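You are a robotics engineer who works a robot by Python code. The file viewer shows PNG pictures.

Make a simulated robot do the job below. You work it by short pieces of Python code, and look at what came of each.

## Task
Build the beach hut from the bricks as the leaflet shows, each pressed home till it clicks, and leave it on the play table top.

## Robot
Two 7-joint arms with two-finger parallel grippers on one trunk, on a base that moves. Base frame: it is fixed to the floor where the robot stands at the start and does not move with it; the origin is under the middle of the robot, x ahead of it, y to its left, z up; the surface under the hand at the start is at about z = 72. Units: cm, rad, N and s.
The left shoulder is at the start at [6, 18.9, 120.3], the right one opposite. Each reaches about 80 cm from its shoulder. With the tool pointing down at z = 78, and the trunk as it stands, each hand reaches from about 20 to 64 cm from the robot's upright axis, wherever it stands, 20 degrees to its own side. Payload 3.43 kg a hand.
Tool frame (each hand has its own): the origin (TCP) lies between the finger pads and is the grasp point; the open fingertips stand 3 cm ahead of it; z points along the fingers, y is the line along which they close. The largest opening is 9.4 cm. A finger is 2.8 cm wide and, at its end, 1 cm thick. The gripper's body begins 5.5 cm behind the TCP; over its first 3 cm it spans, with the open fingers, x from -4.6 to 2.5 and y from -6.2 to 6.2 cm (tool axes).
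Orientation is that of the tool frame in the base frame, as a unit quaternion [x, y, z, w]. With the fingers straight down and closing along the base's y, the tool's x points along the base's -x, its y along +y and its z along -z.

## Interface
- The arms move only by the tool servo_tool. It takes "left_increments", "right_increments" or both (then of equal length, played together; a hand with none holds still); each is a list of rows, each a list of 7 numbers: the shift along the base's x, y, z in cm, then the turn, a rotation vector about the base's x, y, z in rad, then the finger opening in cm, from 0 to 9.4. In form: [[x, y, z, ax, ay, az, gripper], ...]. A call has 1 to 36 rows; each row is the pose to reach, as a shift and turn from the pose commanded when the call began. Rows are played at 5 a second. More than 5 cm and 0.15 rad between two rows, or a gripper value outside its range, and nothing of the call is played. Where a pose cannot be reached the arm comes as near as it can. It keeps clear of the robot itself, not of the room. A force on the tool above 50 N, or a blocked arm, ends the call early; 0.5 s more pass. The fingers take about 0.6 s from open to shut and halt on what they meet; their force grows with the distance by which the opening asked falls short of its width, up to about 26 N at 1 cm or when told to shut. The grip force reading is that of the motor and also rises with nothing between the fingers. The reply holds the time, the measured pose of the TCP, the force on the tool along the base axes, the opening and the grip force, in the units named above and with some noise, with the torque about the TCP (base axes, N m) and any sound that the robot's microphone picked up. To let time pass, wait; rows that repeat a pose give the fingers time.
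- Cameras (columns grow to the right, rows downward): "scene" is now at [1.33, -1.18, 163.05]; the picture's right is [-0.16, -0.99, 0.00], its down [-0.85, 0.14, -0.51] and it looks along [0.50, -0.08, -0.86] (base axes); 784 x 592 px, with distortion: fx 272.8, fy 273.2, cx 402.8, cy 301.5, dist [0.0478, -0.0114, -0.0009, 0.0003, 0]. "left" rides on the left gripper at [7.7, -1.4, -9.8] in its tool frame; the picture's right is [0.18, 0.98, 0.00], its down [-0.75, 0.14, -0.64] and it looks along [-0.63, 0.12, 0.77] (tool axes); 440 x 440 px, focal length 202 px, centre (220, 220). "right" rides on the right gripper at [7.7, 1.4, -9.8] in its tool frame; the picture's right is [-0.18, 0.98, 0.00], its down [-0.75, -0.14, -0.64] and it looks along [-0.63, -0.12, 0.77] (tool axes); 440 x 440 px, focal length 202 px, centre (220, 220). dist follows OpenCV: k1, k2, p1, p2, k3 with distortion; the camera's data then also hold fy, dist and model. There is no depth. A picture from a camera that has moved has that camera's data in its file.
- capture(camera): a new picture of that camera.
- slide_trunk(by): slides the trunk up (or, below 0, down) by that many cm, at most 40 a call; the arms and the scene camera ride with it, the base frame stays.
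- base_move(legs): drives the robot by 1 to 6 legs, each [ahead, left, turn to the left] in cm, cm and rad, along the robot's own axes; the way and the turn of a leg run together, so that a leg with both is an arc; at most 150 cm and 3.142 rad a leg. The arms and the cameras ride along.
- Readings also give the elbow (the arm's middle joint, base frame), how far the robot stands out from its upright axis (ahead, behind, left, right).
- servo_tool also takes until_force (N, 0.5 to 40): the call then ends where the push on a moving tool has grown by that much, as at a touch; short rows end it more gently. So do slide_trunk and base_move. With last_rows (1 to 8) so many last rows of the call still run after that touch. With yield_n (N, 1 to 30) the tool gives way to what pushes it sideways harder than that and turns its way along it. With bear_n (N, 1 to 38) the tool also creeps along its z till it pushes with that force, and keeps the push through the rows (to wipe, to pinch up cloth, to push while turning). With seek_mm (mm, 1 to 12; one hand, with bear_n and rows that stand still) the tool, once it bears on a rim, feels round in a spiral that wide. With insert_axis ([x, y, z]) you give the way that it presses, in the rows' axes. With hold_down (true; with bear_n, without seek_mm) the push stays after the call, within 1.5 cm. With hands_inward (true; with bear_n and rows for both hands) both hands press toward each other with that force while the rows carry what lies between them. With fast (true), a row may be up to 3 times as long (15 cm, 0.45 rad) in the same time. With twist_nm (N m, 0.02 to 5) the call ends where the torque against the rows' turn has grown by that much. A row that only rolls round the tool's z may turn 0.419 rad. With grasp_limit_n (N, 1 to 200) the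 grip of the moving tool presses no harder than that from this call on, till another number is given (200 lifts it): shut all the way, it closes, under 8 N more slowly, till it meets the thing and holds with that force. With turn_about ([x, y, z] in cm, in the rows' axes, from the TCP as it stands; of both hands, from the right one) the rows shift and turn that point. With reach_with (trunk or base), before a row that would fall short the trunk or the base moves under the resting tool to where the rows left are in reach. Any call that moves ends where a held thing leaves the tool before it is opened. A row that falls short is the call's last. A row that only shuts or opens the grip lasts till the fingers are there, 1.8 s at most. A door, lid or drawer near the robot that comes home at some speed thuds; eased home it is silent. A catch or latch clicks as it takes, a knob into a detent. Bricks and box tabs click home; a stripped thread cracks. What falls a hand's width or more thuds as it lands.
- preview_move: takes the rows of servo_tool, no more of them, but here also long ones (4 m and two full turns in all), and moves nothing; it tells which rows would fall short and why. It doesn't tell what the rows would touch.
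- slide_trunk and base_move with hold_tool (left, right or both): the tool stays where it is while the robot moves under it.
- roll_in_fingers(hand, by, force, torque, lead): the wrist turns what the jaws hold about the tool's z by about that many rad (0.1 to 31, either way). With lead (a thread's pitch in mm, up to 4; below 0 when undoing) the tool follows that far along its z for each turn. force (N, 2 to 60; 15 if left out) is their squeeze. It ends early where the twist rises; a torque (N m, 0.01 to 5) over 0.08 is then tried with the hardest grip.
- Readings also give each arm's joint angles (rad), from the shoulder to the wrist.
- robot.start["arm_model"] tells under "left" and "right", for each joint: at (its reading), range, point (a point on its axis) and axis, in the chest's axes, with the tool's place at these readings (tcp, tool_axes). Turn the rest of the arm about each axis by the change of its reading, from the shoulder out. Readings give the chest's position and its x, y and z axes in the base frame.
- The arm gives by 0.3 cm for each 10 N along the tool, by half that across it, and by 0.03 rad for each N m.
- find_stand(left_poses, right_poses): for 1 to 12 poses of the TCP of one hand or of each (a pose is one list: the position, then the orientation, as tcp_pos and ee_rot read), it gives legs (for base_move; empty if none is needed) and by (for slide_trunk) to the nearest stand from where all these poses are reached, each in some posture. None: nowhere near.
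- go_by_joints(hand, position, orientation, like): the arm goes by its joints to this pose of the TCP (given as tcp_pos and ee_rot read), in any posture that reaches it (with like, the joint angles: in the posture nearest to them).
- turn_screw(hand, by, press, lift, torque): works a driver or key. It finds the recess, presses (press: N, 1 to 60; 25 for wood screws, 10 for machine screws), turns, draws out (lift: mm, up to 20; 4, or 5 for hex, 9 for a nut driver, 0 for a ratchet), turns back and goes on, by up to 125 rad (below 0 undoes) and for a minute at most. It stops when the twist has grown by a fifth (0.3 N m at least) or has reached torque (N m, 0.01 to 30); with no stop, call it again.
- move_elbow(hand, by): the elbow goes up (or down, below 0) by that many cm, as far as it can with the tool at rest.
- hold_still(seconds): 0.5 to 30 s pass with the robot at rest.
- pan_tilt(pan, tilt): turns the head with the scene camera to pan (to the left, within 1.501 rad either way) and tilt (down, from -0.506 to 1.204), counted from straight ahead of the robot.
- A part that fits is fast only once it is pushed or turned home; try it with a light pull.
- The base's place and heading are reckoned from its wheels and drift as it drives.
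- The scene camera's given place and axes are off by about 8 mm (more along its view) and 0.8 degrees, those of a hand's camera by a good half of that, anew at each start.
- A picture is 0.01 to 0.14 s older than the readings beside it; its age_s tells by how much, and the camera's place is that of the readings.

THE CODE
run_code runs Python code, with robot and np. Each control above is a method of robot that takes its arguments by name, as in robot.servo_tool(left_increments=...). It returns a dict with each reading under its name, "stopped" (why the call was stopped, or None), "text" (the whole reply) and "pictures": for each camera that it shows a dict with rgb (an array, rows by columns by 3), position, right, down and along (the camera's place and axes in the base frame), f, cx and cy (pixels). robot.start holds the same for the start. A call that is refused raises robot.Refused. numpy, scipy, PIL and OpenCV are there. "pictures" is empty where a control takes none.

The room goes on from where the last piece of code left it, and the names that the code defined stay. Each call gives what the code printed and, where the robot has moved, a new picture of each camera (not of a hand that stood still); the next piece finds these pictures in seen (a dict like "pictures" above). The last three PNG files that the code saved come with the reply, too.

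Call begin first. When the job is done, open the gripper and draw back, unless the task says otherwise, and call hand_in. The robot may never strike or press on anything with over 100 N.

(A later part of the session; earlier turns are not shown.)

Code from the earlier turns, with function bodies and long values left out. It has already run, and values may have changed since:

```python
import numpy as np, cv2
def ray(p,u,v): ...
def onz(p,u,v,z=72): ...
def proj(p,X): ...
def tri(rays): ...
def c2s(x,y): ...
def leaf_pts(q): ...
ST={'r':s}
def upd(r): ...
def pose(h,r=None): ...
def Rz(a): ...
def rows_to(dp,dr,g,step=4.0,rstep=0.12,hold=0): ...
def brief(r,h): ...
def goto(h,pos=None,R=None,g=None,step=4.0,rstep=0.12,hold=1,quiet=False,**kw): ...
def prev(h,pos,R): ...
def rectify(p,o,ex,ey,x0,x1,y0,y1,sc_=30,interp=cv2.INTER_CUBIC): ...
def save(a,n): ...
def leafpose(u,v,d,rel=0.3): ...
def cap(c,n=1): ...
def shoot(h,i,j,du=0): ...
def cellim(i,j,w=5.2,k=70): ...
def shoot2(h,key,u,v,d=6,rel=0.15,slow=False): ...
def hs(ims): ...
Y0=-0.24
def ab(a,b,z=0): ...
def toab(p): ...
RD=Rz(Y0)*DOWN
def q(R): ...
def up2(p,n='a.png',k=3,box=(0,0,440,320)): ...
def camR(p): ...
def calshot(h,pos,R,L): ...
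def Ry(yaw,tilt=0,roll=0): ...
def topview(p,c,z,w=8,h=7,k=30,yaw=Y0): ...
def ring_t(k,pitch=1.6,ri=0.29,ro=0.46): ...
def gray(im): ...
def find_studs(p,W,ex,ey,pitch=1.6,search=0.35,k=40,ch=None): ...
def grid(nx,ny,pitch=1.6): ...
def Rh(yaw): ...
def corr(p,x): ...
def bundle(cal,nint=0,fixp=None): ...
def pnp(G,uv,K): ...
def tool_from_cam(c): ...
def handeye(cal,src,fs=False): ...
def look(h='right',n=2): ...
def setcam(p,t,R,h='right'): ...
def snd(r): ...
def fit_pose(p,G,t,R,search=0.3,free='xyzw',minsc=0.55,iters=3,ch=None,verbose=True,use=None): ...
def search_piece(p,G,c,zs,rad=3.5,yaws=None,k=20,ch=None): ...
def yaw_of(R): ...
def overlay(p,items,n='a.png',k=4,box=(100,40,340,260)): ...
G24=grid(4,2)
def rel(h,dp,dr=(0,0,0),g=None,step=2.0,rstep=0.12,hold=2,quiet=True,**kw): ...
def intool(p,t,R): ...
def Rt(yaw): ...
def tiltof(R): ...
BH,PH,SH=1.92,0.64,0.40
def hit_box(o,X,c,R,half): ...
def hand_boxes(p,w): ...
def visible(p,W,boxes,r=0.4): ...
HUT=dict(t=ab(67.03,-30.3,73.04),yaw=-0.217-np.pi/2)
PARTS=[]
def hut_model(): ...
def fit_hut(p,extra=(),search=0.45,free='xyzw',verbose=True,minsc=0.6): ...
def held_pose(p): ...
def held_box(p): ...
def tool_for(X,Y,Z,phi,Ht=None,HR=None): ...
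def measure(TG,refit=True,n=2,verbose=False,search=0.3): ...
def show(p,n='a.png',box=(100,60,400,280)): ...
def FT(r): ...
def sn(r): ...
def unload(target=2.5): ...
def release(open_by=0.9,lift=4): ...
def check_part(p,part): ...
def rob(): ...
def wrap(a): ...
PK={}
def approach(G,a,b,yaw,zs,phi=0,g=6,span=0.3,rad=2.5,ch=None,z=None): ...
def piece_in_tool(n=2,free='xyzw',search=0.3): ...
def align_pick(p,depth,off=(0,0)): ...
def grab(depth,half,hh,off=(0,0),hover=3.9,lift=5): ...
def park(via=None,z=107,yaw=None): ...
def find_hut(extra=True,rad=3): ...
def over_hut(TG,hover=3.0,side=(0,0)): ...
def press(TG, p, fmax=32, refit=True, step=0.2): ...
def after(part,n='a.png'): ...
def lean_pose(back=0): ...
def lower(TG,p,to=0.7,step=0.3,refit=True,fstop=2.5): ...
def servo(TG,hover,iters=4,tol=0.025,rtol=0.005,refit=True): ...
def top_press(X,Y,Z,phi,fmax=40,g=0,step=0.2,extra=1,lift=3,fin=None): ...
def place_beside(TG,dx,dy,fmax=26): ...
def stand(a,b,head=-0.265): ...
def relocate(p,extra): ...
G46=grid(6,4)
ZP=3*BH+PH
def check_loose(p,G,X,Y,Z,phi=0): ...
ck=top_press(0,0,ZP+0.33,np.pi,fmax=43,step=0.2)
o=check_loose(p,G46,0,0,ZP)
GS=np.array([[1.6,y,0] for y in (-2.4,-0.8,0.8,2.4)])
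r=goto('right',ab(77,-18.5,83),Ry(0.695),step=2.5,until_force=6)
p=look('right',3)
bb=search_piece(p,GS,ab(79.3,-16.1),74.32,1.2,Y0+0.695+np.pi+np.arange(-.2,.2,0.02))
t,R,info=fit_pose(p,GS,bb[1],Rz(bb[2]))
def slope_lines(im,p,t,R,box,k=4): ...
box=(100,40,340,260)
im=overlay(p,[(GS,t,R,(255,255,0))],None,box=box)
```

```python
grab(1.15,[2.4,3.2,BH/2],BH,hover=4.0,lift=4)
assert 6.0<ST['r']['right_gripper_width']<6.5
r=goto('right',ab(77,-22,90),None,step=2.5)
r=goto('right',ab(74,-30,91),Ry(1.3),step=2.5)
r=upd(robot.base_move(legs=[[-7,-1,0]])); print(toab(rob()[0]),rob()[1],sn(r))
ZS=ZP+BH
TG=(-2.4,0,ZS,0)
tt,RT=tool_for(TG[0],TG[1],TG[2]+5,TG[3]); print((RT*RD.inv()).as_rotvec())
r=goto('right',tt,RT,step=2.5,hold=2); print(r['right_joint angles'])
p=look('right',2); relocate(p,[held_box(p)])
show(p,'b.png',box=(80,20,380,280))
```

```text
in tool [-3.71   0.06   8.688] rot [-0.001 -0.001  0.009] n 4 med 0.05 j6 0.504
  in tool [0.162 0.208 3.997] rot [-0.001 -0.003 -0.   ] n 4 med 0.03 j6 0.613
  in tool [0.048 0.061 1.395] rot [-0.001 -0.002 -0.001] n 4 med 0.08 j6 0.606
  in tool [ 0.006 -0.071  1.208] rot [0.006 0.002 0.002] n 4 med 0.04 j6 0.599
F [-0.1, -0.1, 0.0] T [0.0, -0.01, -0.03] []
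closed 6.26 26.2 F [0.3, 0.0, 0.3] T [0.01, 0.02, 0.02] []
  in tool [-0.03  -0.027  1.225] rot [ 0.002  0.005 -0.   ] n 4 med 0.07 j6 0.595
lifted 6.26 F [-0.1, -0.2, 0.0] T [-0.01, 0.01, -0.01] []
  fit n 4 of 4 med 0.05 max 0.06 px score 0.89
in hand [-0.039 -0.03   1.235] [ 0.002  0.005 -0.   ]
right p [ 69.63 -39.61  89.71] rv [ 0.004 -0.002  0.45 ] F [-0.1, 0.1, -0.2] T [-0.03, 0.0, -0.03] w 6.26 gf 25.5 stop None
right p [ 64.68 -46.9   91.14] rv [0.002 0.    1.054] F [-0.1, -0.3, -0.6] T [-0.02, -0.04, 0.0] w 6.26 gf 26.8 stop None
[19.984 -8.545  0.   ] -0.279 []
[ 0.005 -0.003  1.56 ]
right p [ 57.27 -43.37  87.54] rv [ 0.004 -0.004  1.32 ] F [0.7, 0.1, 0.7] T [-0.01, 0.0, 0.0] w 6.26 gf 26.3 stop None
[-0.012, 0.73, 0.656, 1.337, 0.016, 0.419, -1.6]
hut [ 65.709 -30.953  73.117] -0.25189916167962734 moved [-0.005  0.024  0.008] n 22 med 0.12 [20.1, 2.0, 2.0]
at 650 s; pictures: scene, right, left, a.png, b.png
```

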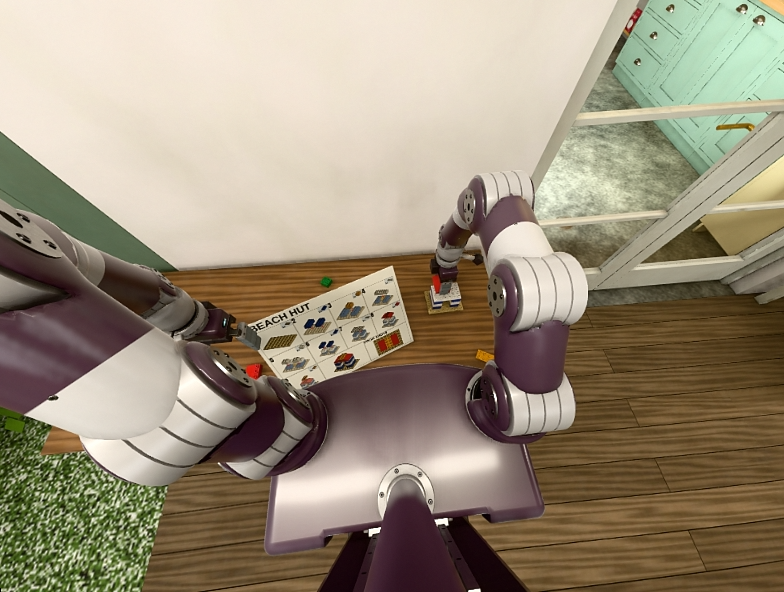

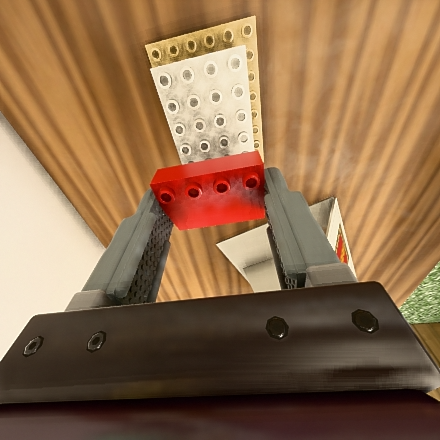

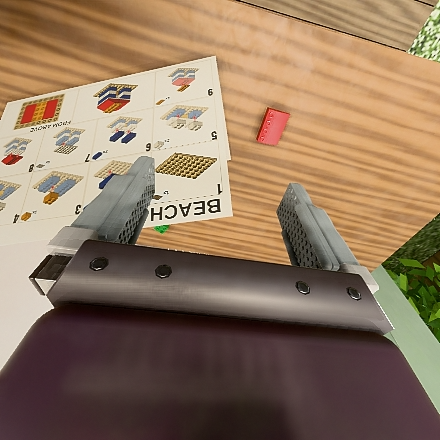

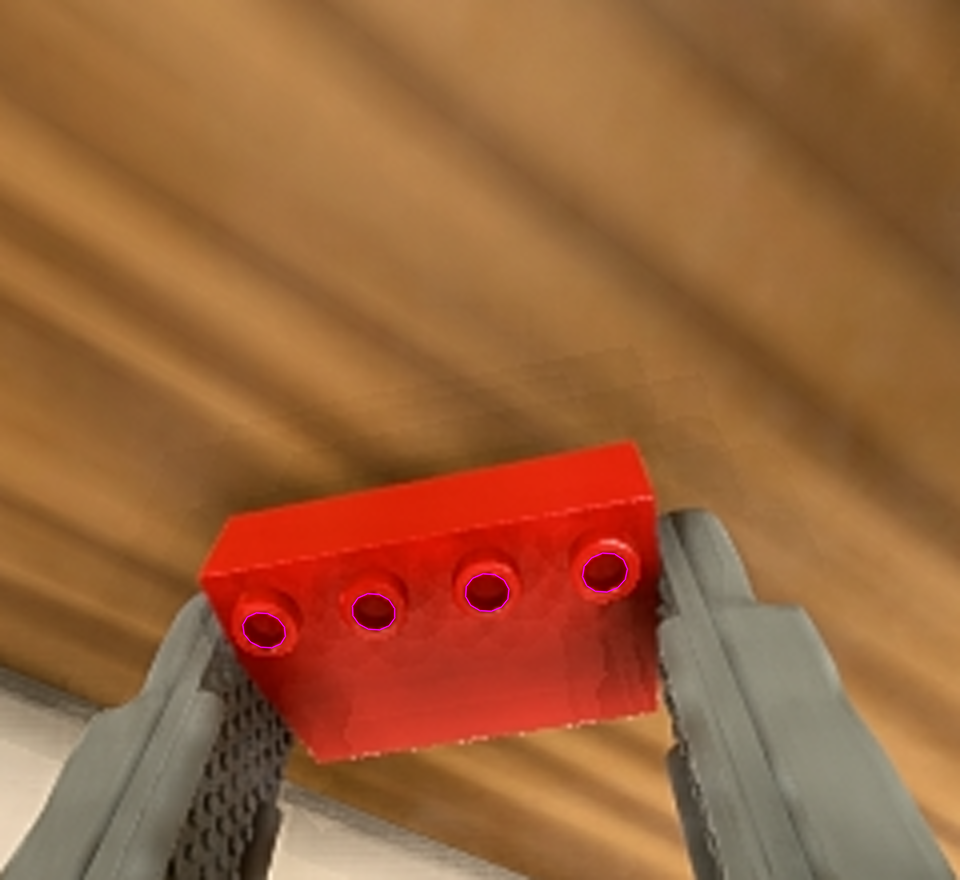

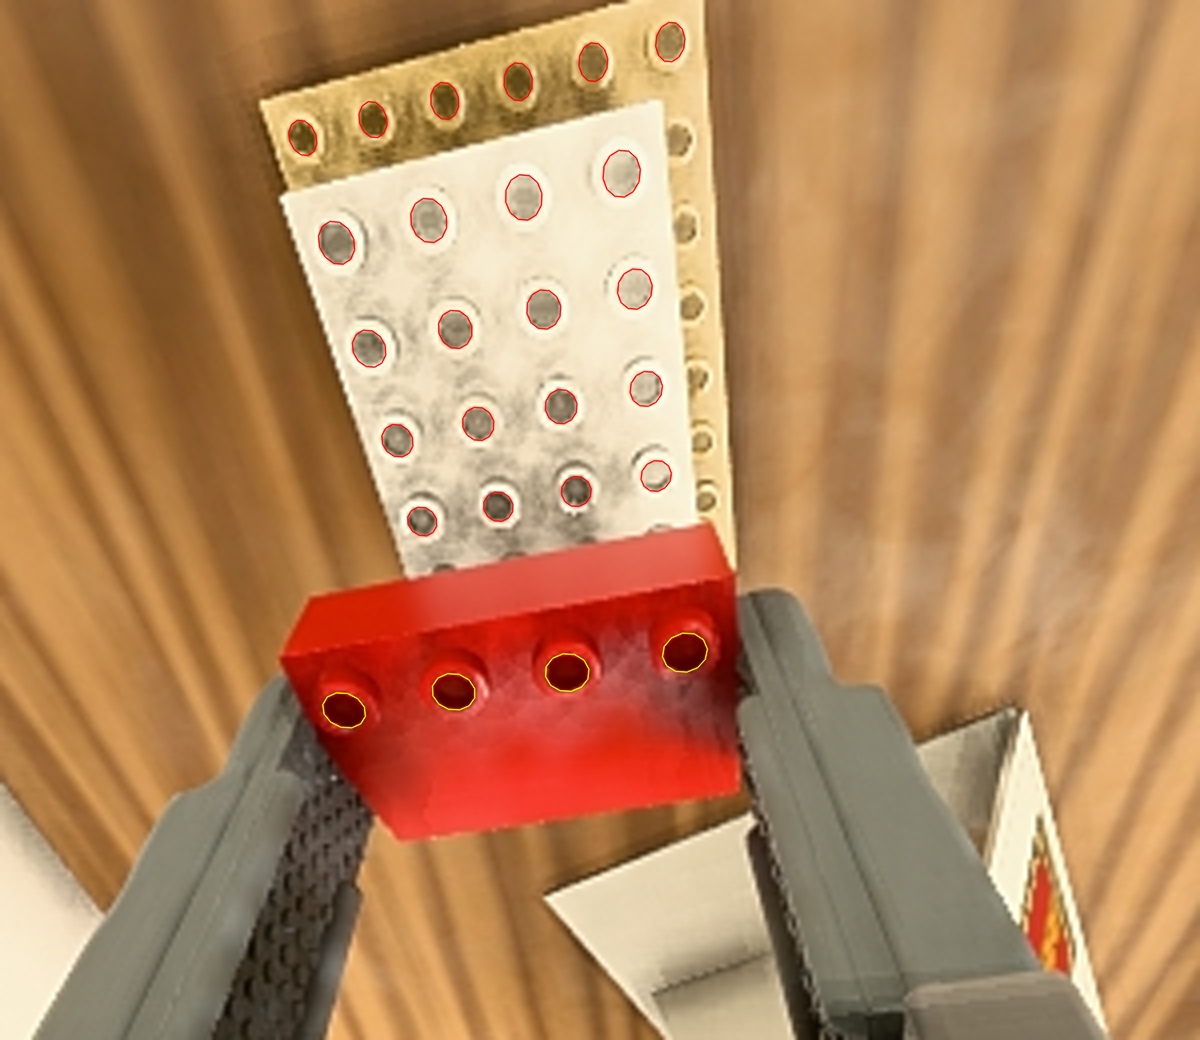

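```python
p=servo(TG,2.5,2,tol=0.12,rtol=0.01)
p=servo(TG,0.75,7,tol=0.03,rtol=0.005)
p,ok=press(TG,p,fmax=36,step=0.17); print(ok)
show(p,'b.png',box=(80,20,380,280))
```

```text
err [-0.038  0.224  4.86 ] rot [ 0.001 -0.002  0.002] hutn 22 med 0.13 | inhand d [-0.006  0.007  0.006] yaw -0.0010 n 4
err [-0.072  0.064  2.593] rot [ 0.    -0.001  0.   ] hutn 18 med 0.11 | inhand d [-0.005  0.008  0.003] yaw -0.0014 n 4
err [-0.072  0.064  2.593] rot [ 0.    -0.001  0.   ] hutn 18 med 0.11 | inhand d [-0.004  0.008  0.002] yaw -0.0013 n 4
err [-0.014  0.023  0.728] rot [ 0.001 -0.002  0.001] hutn 18 med 0.11 | inhand d [-0.006  0.005  0.007] yaw -0.0005 n 4
F [0.5, 0.4, 0.1] T [-0.01, -0.02, -0.02] []
err [-0.005  0.008  0.434] rot [ 0.    -0.002  0.   ] hutn 18 med 0.14 | inhand d [-0.003  0.006  0.003] yaw -0.0004 n 4
F [0.4, -0.6, -0.3] T [0.02, -0.01, -0.03] []
err [-0.044 -0.01   0.373] rot [ 0.001 -0.001  0.001] hutn 18 med 0.14 | inhand d [-0.005  0.005  0.008] yaw -0.0008 n 4
F [0.7, 0.8, 1.0] T [-0.04, 0.0, 0.02] []
err [-0.005  0.003  0.327] rot [ 0.002 -0.002  0.   ] hutn 18 med 0.12 | inhand d [-0.005  0.005  0.007] yaw -0.0007 n 4
F [0.1, -0.7, 6.2] T [-0.03, 0.03, 0.04] []
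err [-0.012  0.006  0.277] rot [-0.002 -0.003  0.   ] hutn 18 med 0.21 | inhand d [-0.004  0.004  0.007] yaw -0.0003 n 4
F [-1.1, 0.8, 9.6] T [-0.01, 0.01, 0.02] []
err [-0.012  0.006  0.27 ] rot [-0.    -0.002  0.001] hutn 18 med 0.18 | inhand d [-0.007  0.007  0.005] yaw -0.0019 n 4
F [-1.4, 1.4, 14.8] T [0.01, 0.07, -0.02] []
err [-0.01   0.004  0.268] rot [ 0.    -0.001  0.001] hutn 18 med 0.17 | inhand d [-0.006  0.006  0.006] yaw -0.0015 n 4
F [0.1, 0.8, 18.3] T [0.0, 0.04, -0.02] []
err [-0.008  0.005  0.262] rot [-0.001 -0.005  0.   ] hutn 18 med 0.16 | inhand d [-0.009  0.007  0.011] yaw -0.0018 n 4
F [-0.7, 0.7, 23.0] T [0.05, 0.03, 0.0] []
err [-0.006  0.004  0.247] rot [-0.001 -0.004  0.   ] hutn 18 med 0.11 | inhand d [-0.005  0.007  0.004] yaw -0.0019 n 4
F [-1.7, 0.4, 25.5] T [0.04, 0.09, 0.0] []
err [-0.008  0.006  0.238] rot [ 0.    -0.001  0.   ] hutn 18 med 0.16 | inhand d [-0.013  0.004  0.018] yaw -0.0025 n 4
F [-3.7, 0.8, 30.7] T [0.03, 0.08, 0.04] []
err [-0.008  0.01   0.185] rot [-0.001 -0.002  0.001] hutn 18 med 0.14 | inhand d [-0.008  0.001 -0.019] yaw 0.0000 n 4
F [-2.8, 0.3, 27.5] T [0.02, 0.09, -0.02] ['heard: click']
err [-0.011  0.012 -0.086] rot [-0.003 -0.001  0.001] hutn 18 med 0.16 | inhand d [-0.005  0.003 -0.035] yaw 0.0002 n 4
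True
at 662 s; pictures: scene, right, b.png
```

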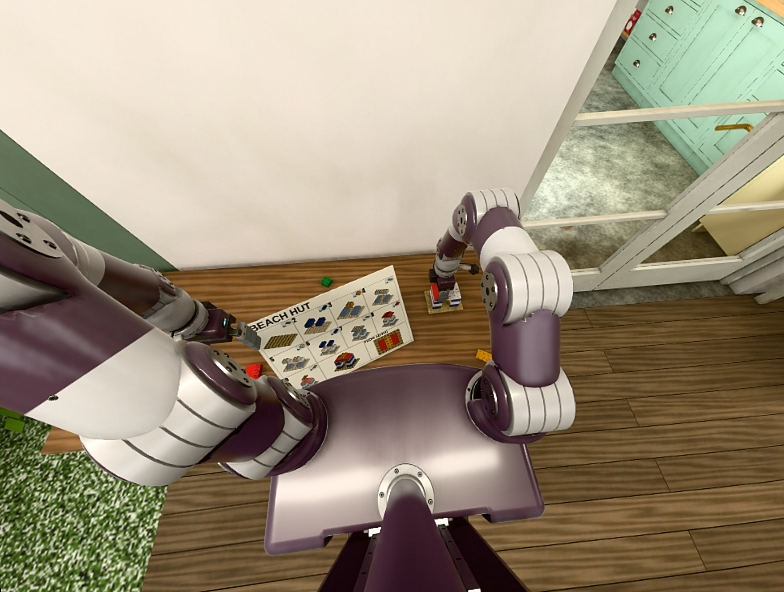

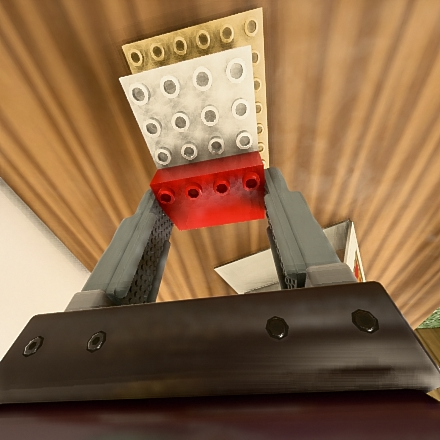

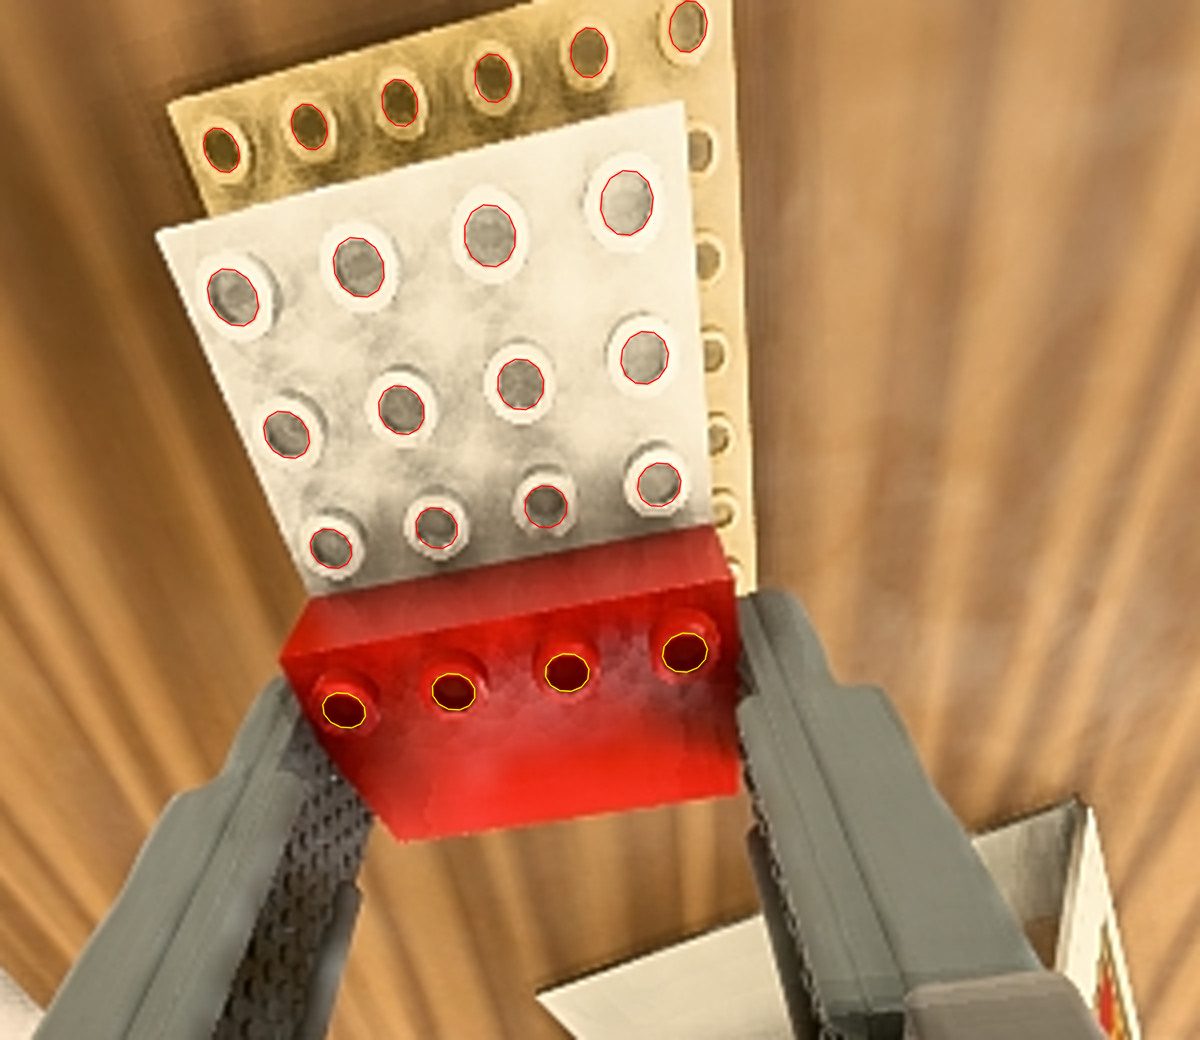

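```python
release(0.9)
after(('slopeL',-2.4,0,ZS,3,4,BH,GS))
park()
stand(2,55)
r=goto('right',ab(46.5,42,104),Ry(-1.69),g=7.8,step=3)
r=goto('right',ab(46.5,40,84),Ry(-1.69),step=2.5,until_force=6); print(r['right_joint angles'],sn(r))
p=look('right',3)
bb=search_piece(p,GS,ab(46.65,36.2),74.32,1.5,Y0-1.69+np.arange(-.2,.2,0.02))
t,R,info=fit_pose(p,GS,bb[1],Rz(bb[2])); print(bb[0],toab(t),wrap(yaw_of(R)-Y0),info['S'])
PK.update(G=GS,t=t,R=R,phi=0,ch=None,zs=74.32)
box=(100,40,340,260); im=overlay(p,[(GS,t,R,(255,255,0))],None,box=box); slope_lines(im,p,t,R,box); save(im,'b.png')
```

```text
unload F [-0.3, 0.5, 13.6] T [-0.05, -0.04, 0.01] []
  unload F [0.8, 0.8, 2.5] T [-0.1, -0.1, 0.02] []
  open 7.16 F [0.1, -0.3, 0.7] T [-0.01, 0.07, 0.02] []
  lift F [0.3, -1.3, -0.5] T [-0.02, -0.01, -0.05] []
  fit n 22 of 22 med 0.13 max 0.37 px score 0.91
[ 65.645 -31.049  73.045] -0.24974566355219752
  check slopeL off [-0.     0.001 -0.008] yaw -0.0026 n 4 med 0.04
parked [ 60.997 -32.348 106.89 ] [0.093, 0.171, 0.548, 1.695, 0.009, 0.728, -0.098] w 7.16 []
stand [ 1.451 54.27   0.   ] -0.273 None []
right p [ 55.22  29.87 103.98] rv [-0.005  0.002 -1.929] F [-1.1, 0.1, 0.7] T [0.03, 0.0, 0.02] w 7.77 gf 0.1 stop None
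right p [54.54 27.67 84.1 ] rv [-0.005 -0.002 -1.933] F [-0.3, 0.0, 0.2] T [0.05, 0.0, -0.01] w 7.77 gf 0.0 stop None
[-0.143, 0.806, 0.674, 1.319, -0.014, 0.34, 1.817] []
  fit n 4 of 4 med 0.13 max 0.23 px score 0.81
0.6830442 [47.883 35.957 74.47 ] -1.6581778351178087 [0.757 0.775 0.855 0.846]
at 687 s; pictures: scene, right, left, a.png, b.png
```

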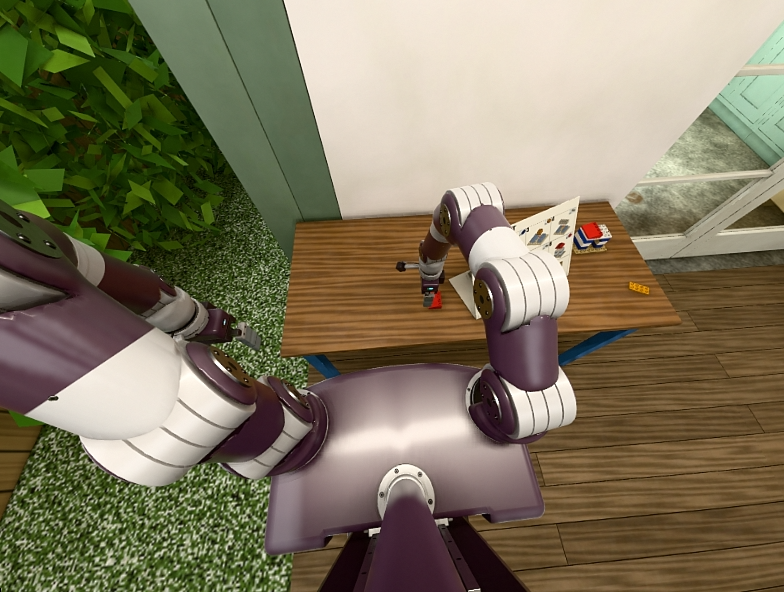

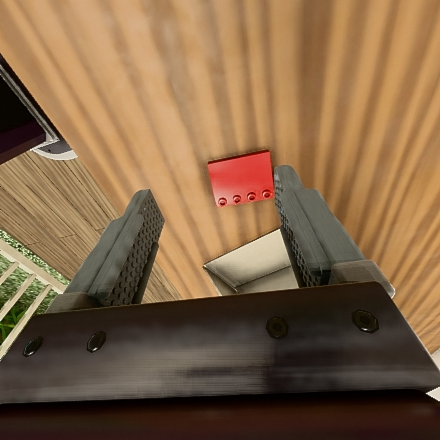

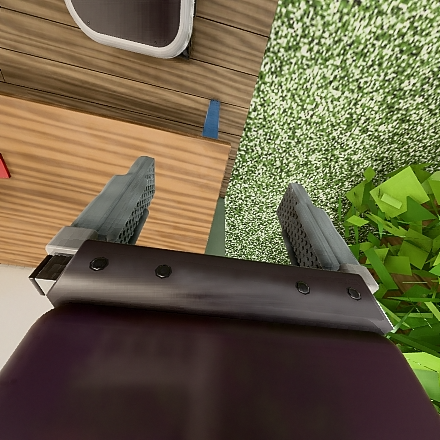

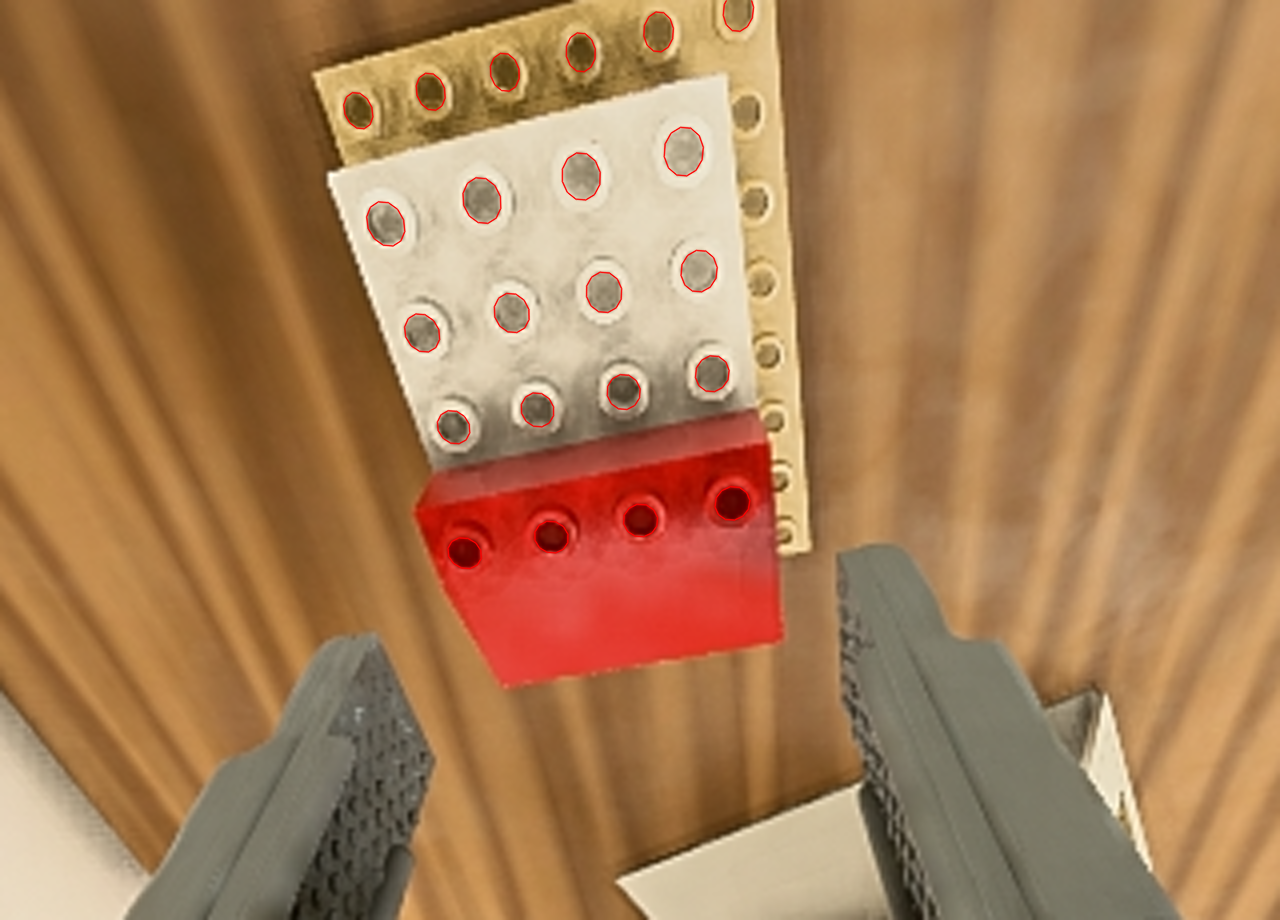

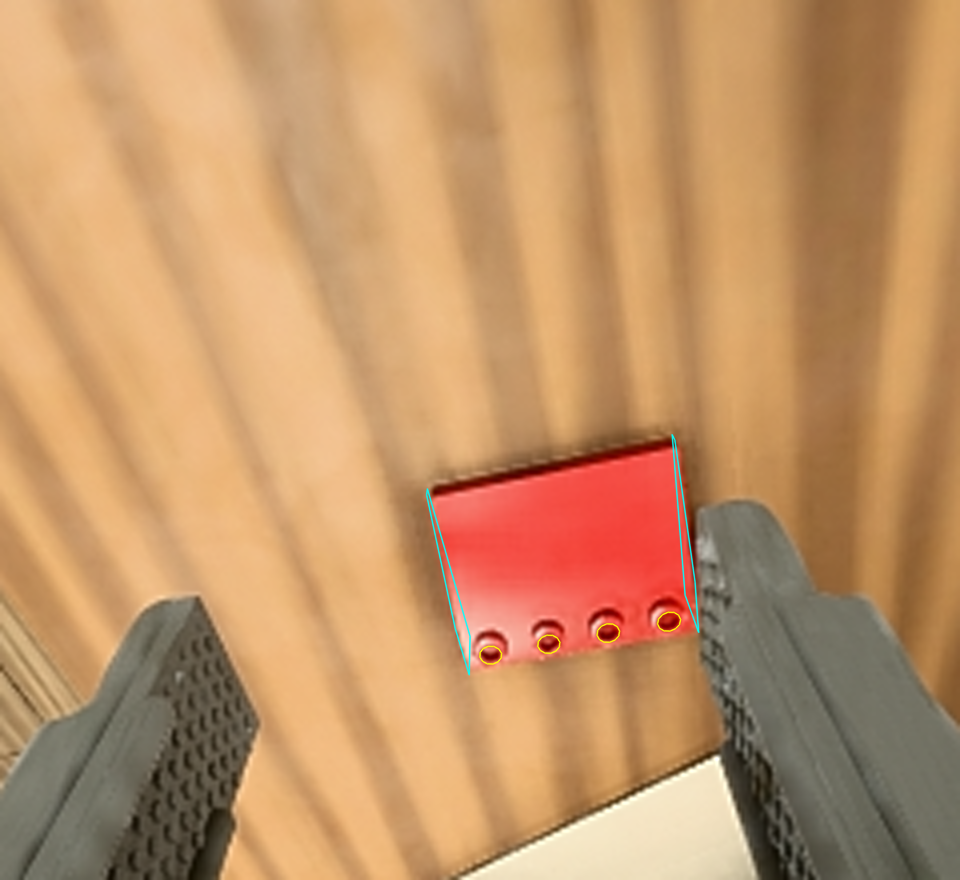

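```python
print('leaflet BL',toab(onz(p,203,265,72)),'foot',toab(onz(p,279,229,72)))
r=goto('right',[t[0],t[1],79.5],Rt(yaw_of(R)),step=1,until_force=3); assert not r['stopped']
grab(1.15,[2.4,3.2,BH/2],BH,hover=4.0,lift=4)
assert 6.0<ST['r']['right_gripper_width']<6.5
r=goto('right',ab(47,42,84),None,step=2)
park(via=(47,42))
stand(20,-9)
TG=(2.4,0,ZS,np.pi)
over_hut(TG,1.0)
p=look('right',2); relocate(p,[held_box(p)])
show(p,'b.png',box=(80,20,380,280))
```

```text
leaflet BL [38.151 22.151 72.   ] foot [50.94  26.385 72.   ]
right p [55.16 23.58 79.36] rv [ 0.005  0.    -1.896] F [0.0, 0.3, 0.1] T [-0.01, -0.01, -0.01] w 7.77 gf 0.1 stop None
  in tool [-0.145 -0.05   4.981] rot [ 0.002 -0.003  0.013] n 4 med 0.09 j6 0.335
  in tool [0.019 0.017 3.997] rot [ 0.    -0.003  0.002] n 4 med 0.09 j6 0.328
  in tool [-0.02   0.001  1.462] rot [-0.003 -0.001 -0.001] n 4 med 0.05 j6 0.325
  in tool [ 0.047 -0.077  1.174] rot [-0.003 -0.002 -0.006] n 4 med 0.08 j6 0.325
F [-0.7, 1.1, -1.1] T [0.0, -0.02, -0.02] []
closed 6.23 26.0 F [-0.2, 1.0, -0.2] T [0.03, 0.03, -0.03] []
  in tool [ 0.001 -0.043  1.211] rot [ 0.002 -0.001 -0.002] n 4 med 0.07 j6 0.316
lifted 6.23 F [0.2, -0.3, -0.1] T [0.01, -0.03, 0.02] []
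  fit n 4 of 4 med 0.09 max 0.12 px score 0.84
in hand [ 0.    -0.042  1.21 ] [ 0.002 -0.001 -0.002]
right p [55.51 29.55 84.09] rv [ 0.002  0.    -1.915] F [-0.1, 0.3, -0.5] T [-0.02, -0.02, 0.0] w 6.23 gf 25.8 stop None
parked [ 42.918  30.928 106.77 ] [0.091, 0.182, 0.539, 1.698, -0.002, 0.719, -0.089] w 6.23 []
stand [19.653 -8.749  0.   ] -0.277 None []
[0.098, 0.709, 0.632, 1.372, 0.014, 0.433, -1.703] []
hut [ 65.32  -31.593  73.187] -0.2588055424682487 moved [-0.445 -0.451  0.142] n 15 med 0.13 [13.5, 13.5, 13.5, 9.6, 5.6]
at 712 s; pictures: scene, right, left, a.png, b.png
```

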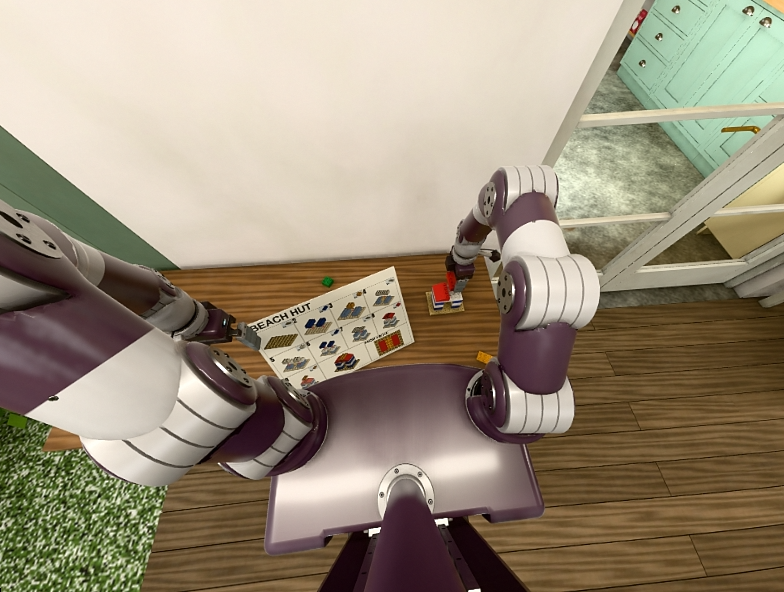

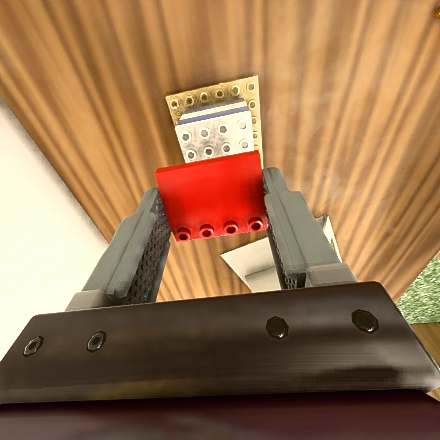

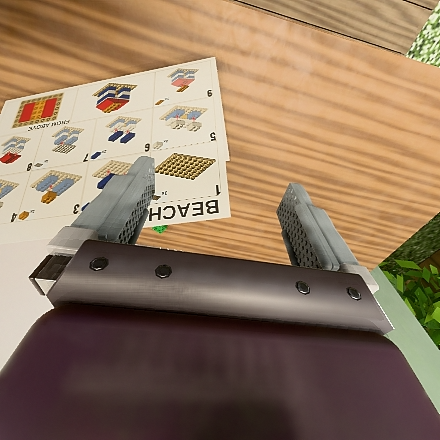

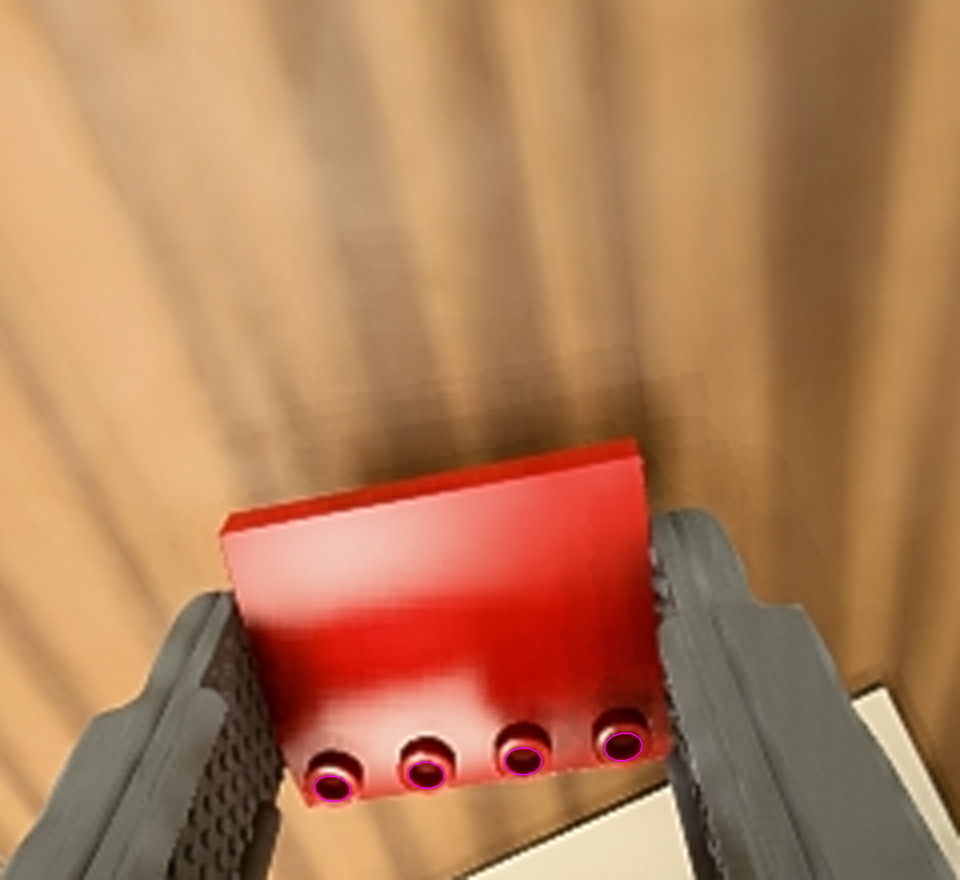

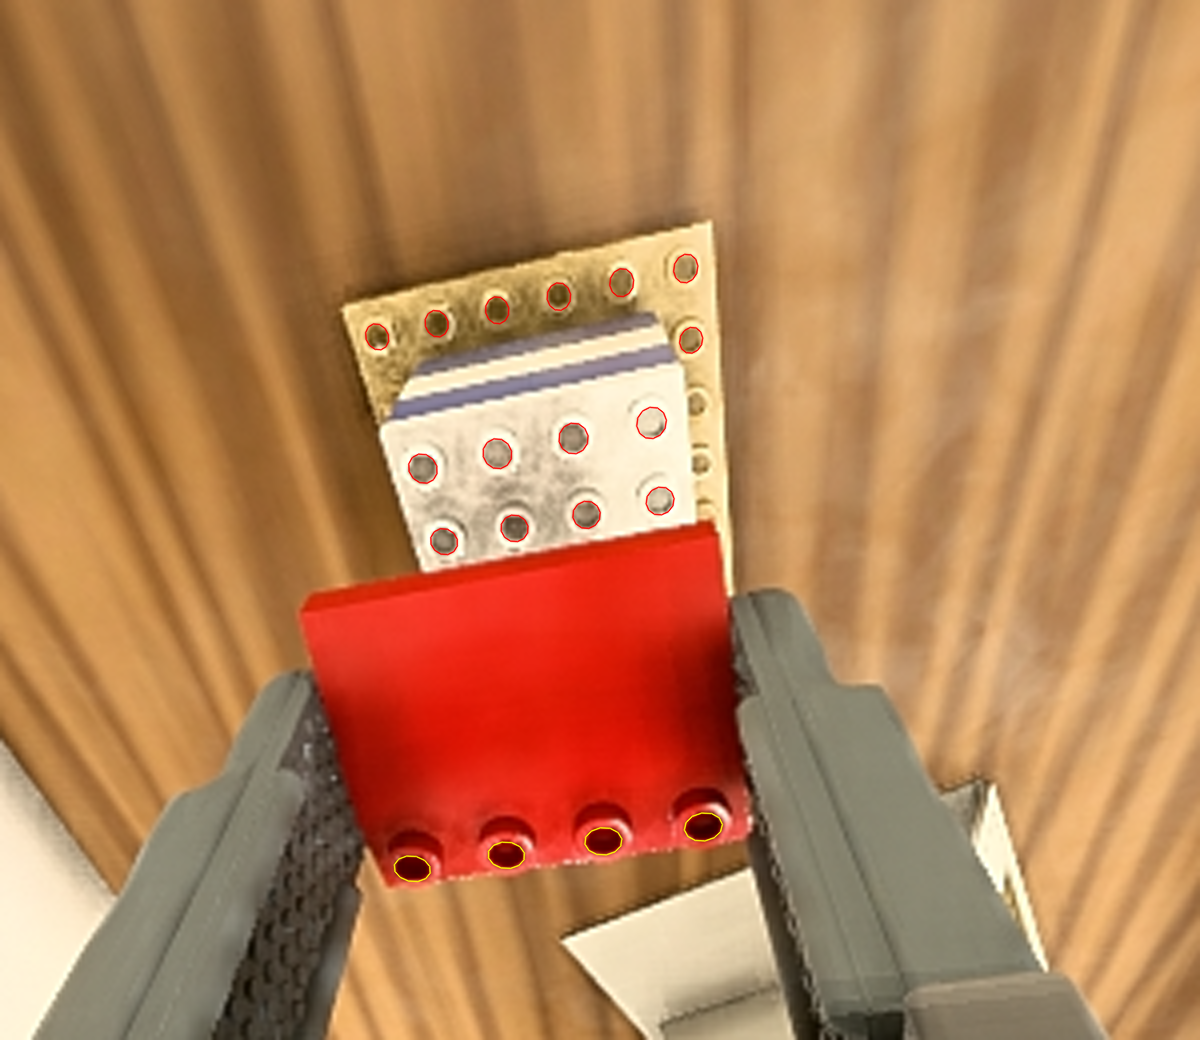

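```python
T2=(TG[0]+0.3,TG[1],TG[2],TG[3])
p=servo(T2,3.0,2,tol=0.1,rtol=0.012)
p=servo(T2,0.85,2,tol=0.1,rtol=0.008)
p=servo(TG,0.75,7,tol=0.03,rtol=0.005)
p,ok=press(TG,p,fmax=36,step=0.17); print(ok)
show(p,'b.png',box=(80,20,380,280))
```

```text
err [-1.011  0.33   5.964] rot [0.006 0.    0.008] hutn 15 med 0.15 | inhand d [-0.     0.014  0.006] yaw 0.0023 n 4
err [ 0.151 -0.041  2.944] rot [-0.     0.001  0.008] hutn 7 med 0.19 | inhand d [0.004 0.015 0.001] yaw 0.0021 n 4
err [ 0.003 -0.051  3.06 ] rot [-0.001  0.002  0.011] hutn 7 med 0.21 | inhand d [0.003 0.015 0.003] yaw 0.0021 n 4
err [ 0.003 -0.051  3.059] rot [-0.001  0.002  0.011] hutn 7 med 0.21 | inhand d [0.004 0.015 0.002] yaw 0.0021 n 4
err [ 0.029 -0.091  0.821] rot [-0.001  0.002  0.002] hutn 7 med 0.12 | inhand d [ 0.016  0.016 -0.005] yaw 0.0014 n 4
err [ 0.329 -0.091  0.82 ] rot [-0.001  0.002  0.002] hutn 7 med 0.12 | inhand d [ 0.016  0.016 -0.004] yaw 0.0014 n 4
err [0.028 0.044 0.858] rot [-0.     0.003  0.   ] hutn 7 med 0.17 | inhand d [ 0.012  0.017 -0.004] yaw 0.0023 n 4
err [0.    0.031 0.782] rot [-0.     0.003  0.   ] hutn 7 med 0.17 | inhand d [ 0.017  0.018 -0.009] yaw 0.0031 n 4
err [ 0.064 -0.003  0.683] rot [-0.001  0.002  0.001] hutn 7 med 0.12 | inhand d [ 0.019  0.016 -0.008] yaw 0.0020 n 4
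err [-0.051  0.101  0.772] rot [-0.001  0.002 -0.   ] hutn 7 med 0.09 | inhand d [ 0.015  0.017 -0.007] yaw 0.0025 n 4
err [ 0.021 -0.03   0.804] rot [-0.001  0.002 -0.001] hutn 7 med 0.13 | inhand d [ 0.018  0.017 -0.01 ] yaw 0.0028 n 4
err [-0.03   0.025  0.723] rot [-0.001  0.002 -0.   ] hutn 7 med 0.13 | inhand d [ 0.02   0.018 -0.012] yaw 0.0034 n 4
F [0.2, 0.2, -0.6] T [0.01, 0.0, 0.01] []
err [-0.045  0.013  0.464] rot [-0.001  0.002 -0.001] hutn 7 med 0.17 | inhand d [ 0.018  0.015 -0.008] yaw 0.0018 n 4
F [0.6, 0.4, 0.3] T [0.0, -0.02, 0.01] []
err [-0.011 -0.006  0.363] rot [-0.     0.001 -0.   ] hutn 11 med 0.09 | inhand d [ 0.018  0.016 -0.008] yaw 0.0019 n 4
F [0.4, 1.4, 3.8] T [0.04, -0.02, 0.04] []
err [-0.05   0.028  0.313] rot [-0.001  0.002  0.004] hutn 10 med 0.09 | inhand d [ 0.017  0.017 -0.007] yaw 0.0021 n 4
F [-0.8, -0.9, 6.8] T [-0.02, 0.02, 0.03] []
err [-0.047  0.028  0.301] rot [-0.002  0.002  0.002] hutn 11 med 0.08 | inhand d [ 0.012  0.016 -0.002] yaw 0.0020 n 4
F [-2.4, -1.8, 12.2] T [-0.04, 0.04, 0.02] []
err [-0.051  0.029  0.279] rot [-0.004  0.001  0.001] hutn 11 med 0.13 | inhand d [ 0.011  0.016 -0.001] yaw 0.0021 n 4
F [-3.1, -0.4, 16.3] T [-0.04, 0.03, 0.0] []
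err [-0.047  0.029  0.271] rot [-0.004  0.     0.002] hutn 11 med 0.12 | inhand d [ 0.017  0.018 -0.008] yaw 0.0021 n 4
F [-2.8, 0.8, 21.4] T [0.05, 0.09, -0.02] []
err [-0.049  0.029  0.259] rot [-0.004  0.     0.003] hutn 11 med 0.12 | inhand d [ 0.015  0.018 -0.007] yaw 0.0024 n 4
F [-0.8, 1.5, 23.1] T [0.07, 0.05, -0.01] []
err [-0.04   0.029  0.253] rot [-0.003 -0.002  0.003] hutn 11 med 0.14 | inhand d [ 0.011  0.017 -0.003] yaw 0.0028 n 4
F [-3.1, -1.7, 27.6] T [-0.04, 0.08, 0.06] []
err [-0.048  0.029  0.228] rot [-0.006 -0.003  0.002] hutn 11 med 0.10 | inhand d [ 0.017  0.02  -0.009] yaw 0.0032 n 4
F [-0.1, 0.2, 27.6] T [0.01, 0.05, 0.05] []
err [-0.052  0.027  0.215] rot [-0.006 -0.005  0.002] hutn 11 med 0.12 | inhand d [ 0.021  0.019 -0.015] yaw 0.0028 n 4
F [-2.8, 0.9, 26.5] T [0.1, 0.06, 0.0] ['heard: click']
err [-0.052  0.031 -0.054] rot [-0.004 -0.003  0.002] hutn 11 med 0.16 | inhand d [ 0.023  0.019 -0.024] yaw 0.0039 n 4
True
at 731 s; pictures: scene, right, b.png
```

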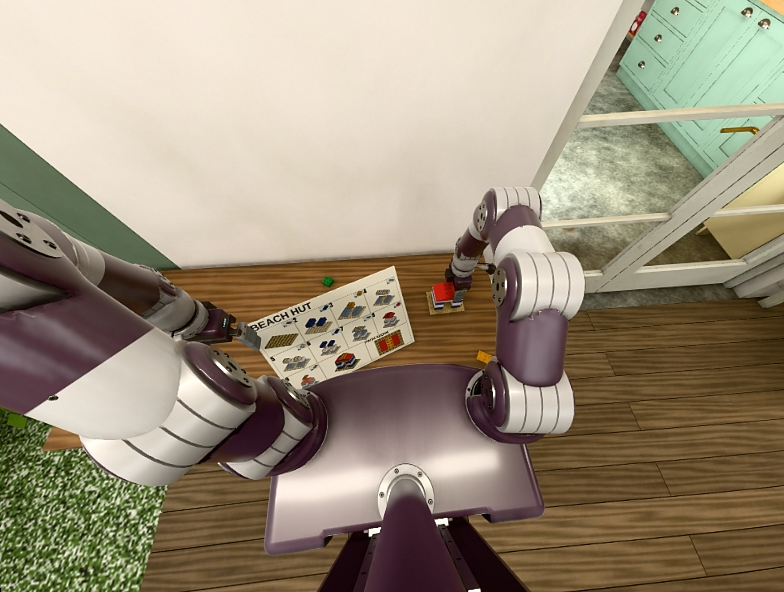

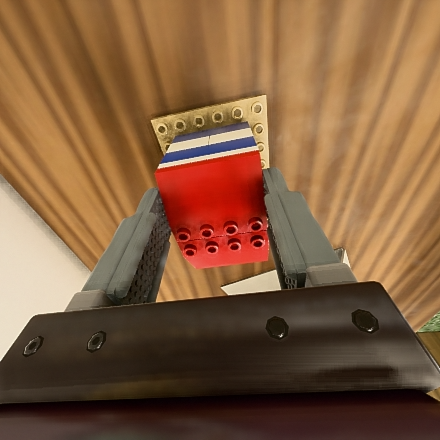

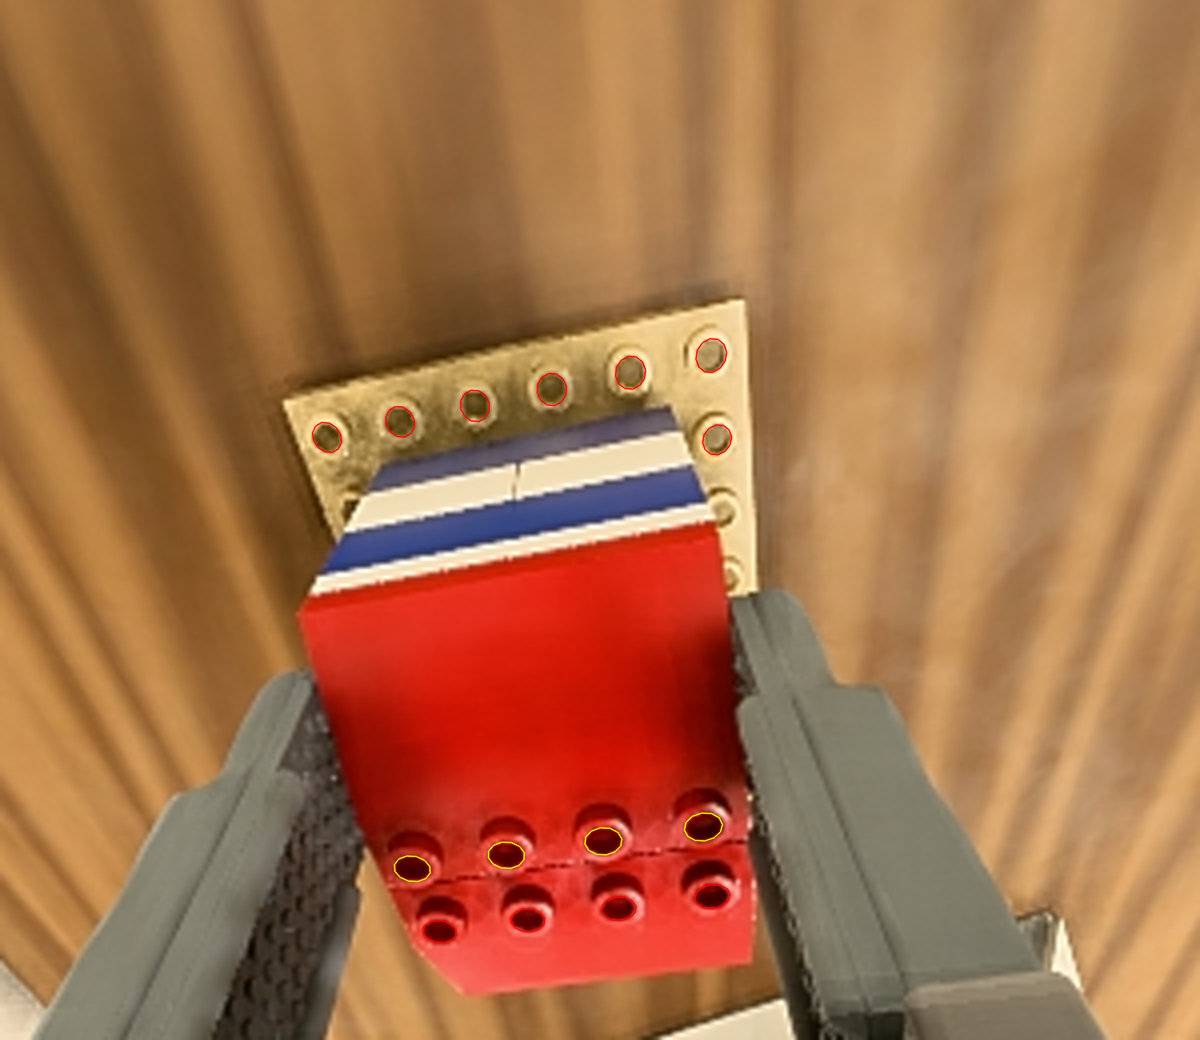

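```python
release(0.9)
after(('slopeR',2.4,0,ZS,3,4,BH,GS*[-1,1,1]),'b.png')
park()
stand(-3,-14)
approach(G24,41.4,-41.4,1.02,73.04,phi=-np.pi/2,g=7.8,z=80);
```

```text
unload F [-0.6, 1.9, 13.1] T [0.04, -0.02, 0.02] []
  unload F [1.0, 0.3, 1.6] T [-0.05, -0.17, -0.02] []
  open 7.16 F [-0.3, 1.0, 1.8] T [0.01, -0.01, 0.01] []
  lift F [0.5, 0.3, -0.2] T [-0.01, -0.01, 0.03] []
  fit n 15 of 15 med 0.14 max 0.37 px score 0.87
[ 65.13  -31.7    73.164] -0.26280251771135976
  check slopeR off [-0.047  0.009 -0.065] yaw -0.0000 n 4 med 0.02
parked [ 60.571 -32.288 106.83 ] [0.084, 0.162, 0.539, 1.724, -0.009, 0.707, -0.072] w 7.16 []
stand [ -3.047 -14.222   0.   ] -0.281 None []
[0.171, 0.963, 0.644, 1.21, 0.009, 0.323, 0.33] [] None
  fit n 8 of 8 med 0.07 max 0.09 px score 0.91
search 0.81 piece [ 41.953 -40.712  73.054] yaw 1.011613349592607
at 746 s; pictures: scene, right, left, b.png, a.png
```

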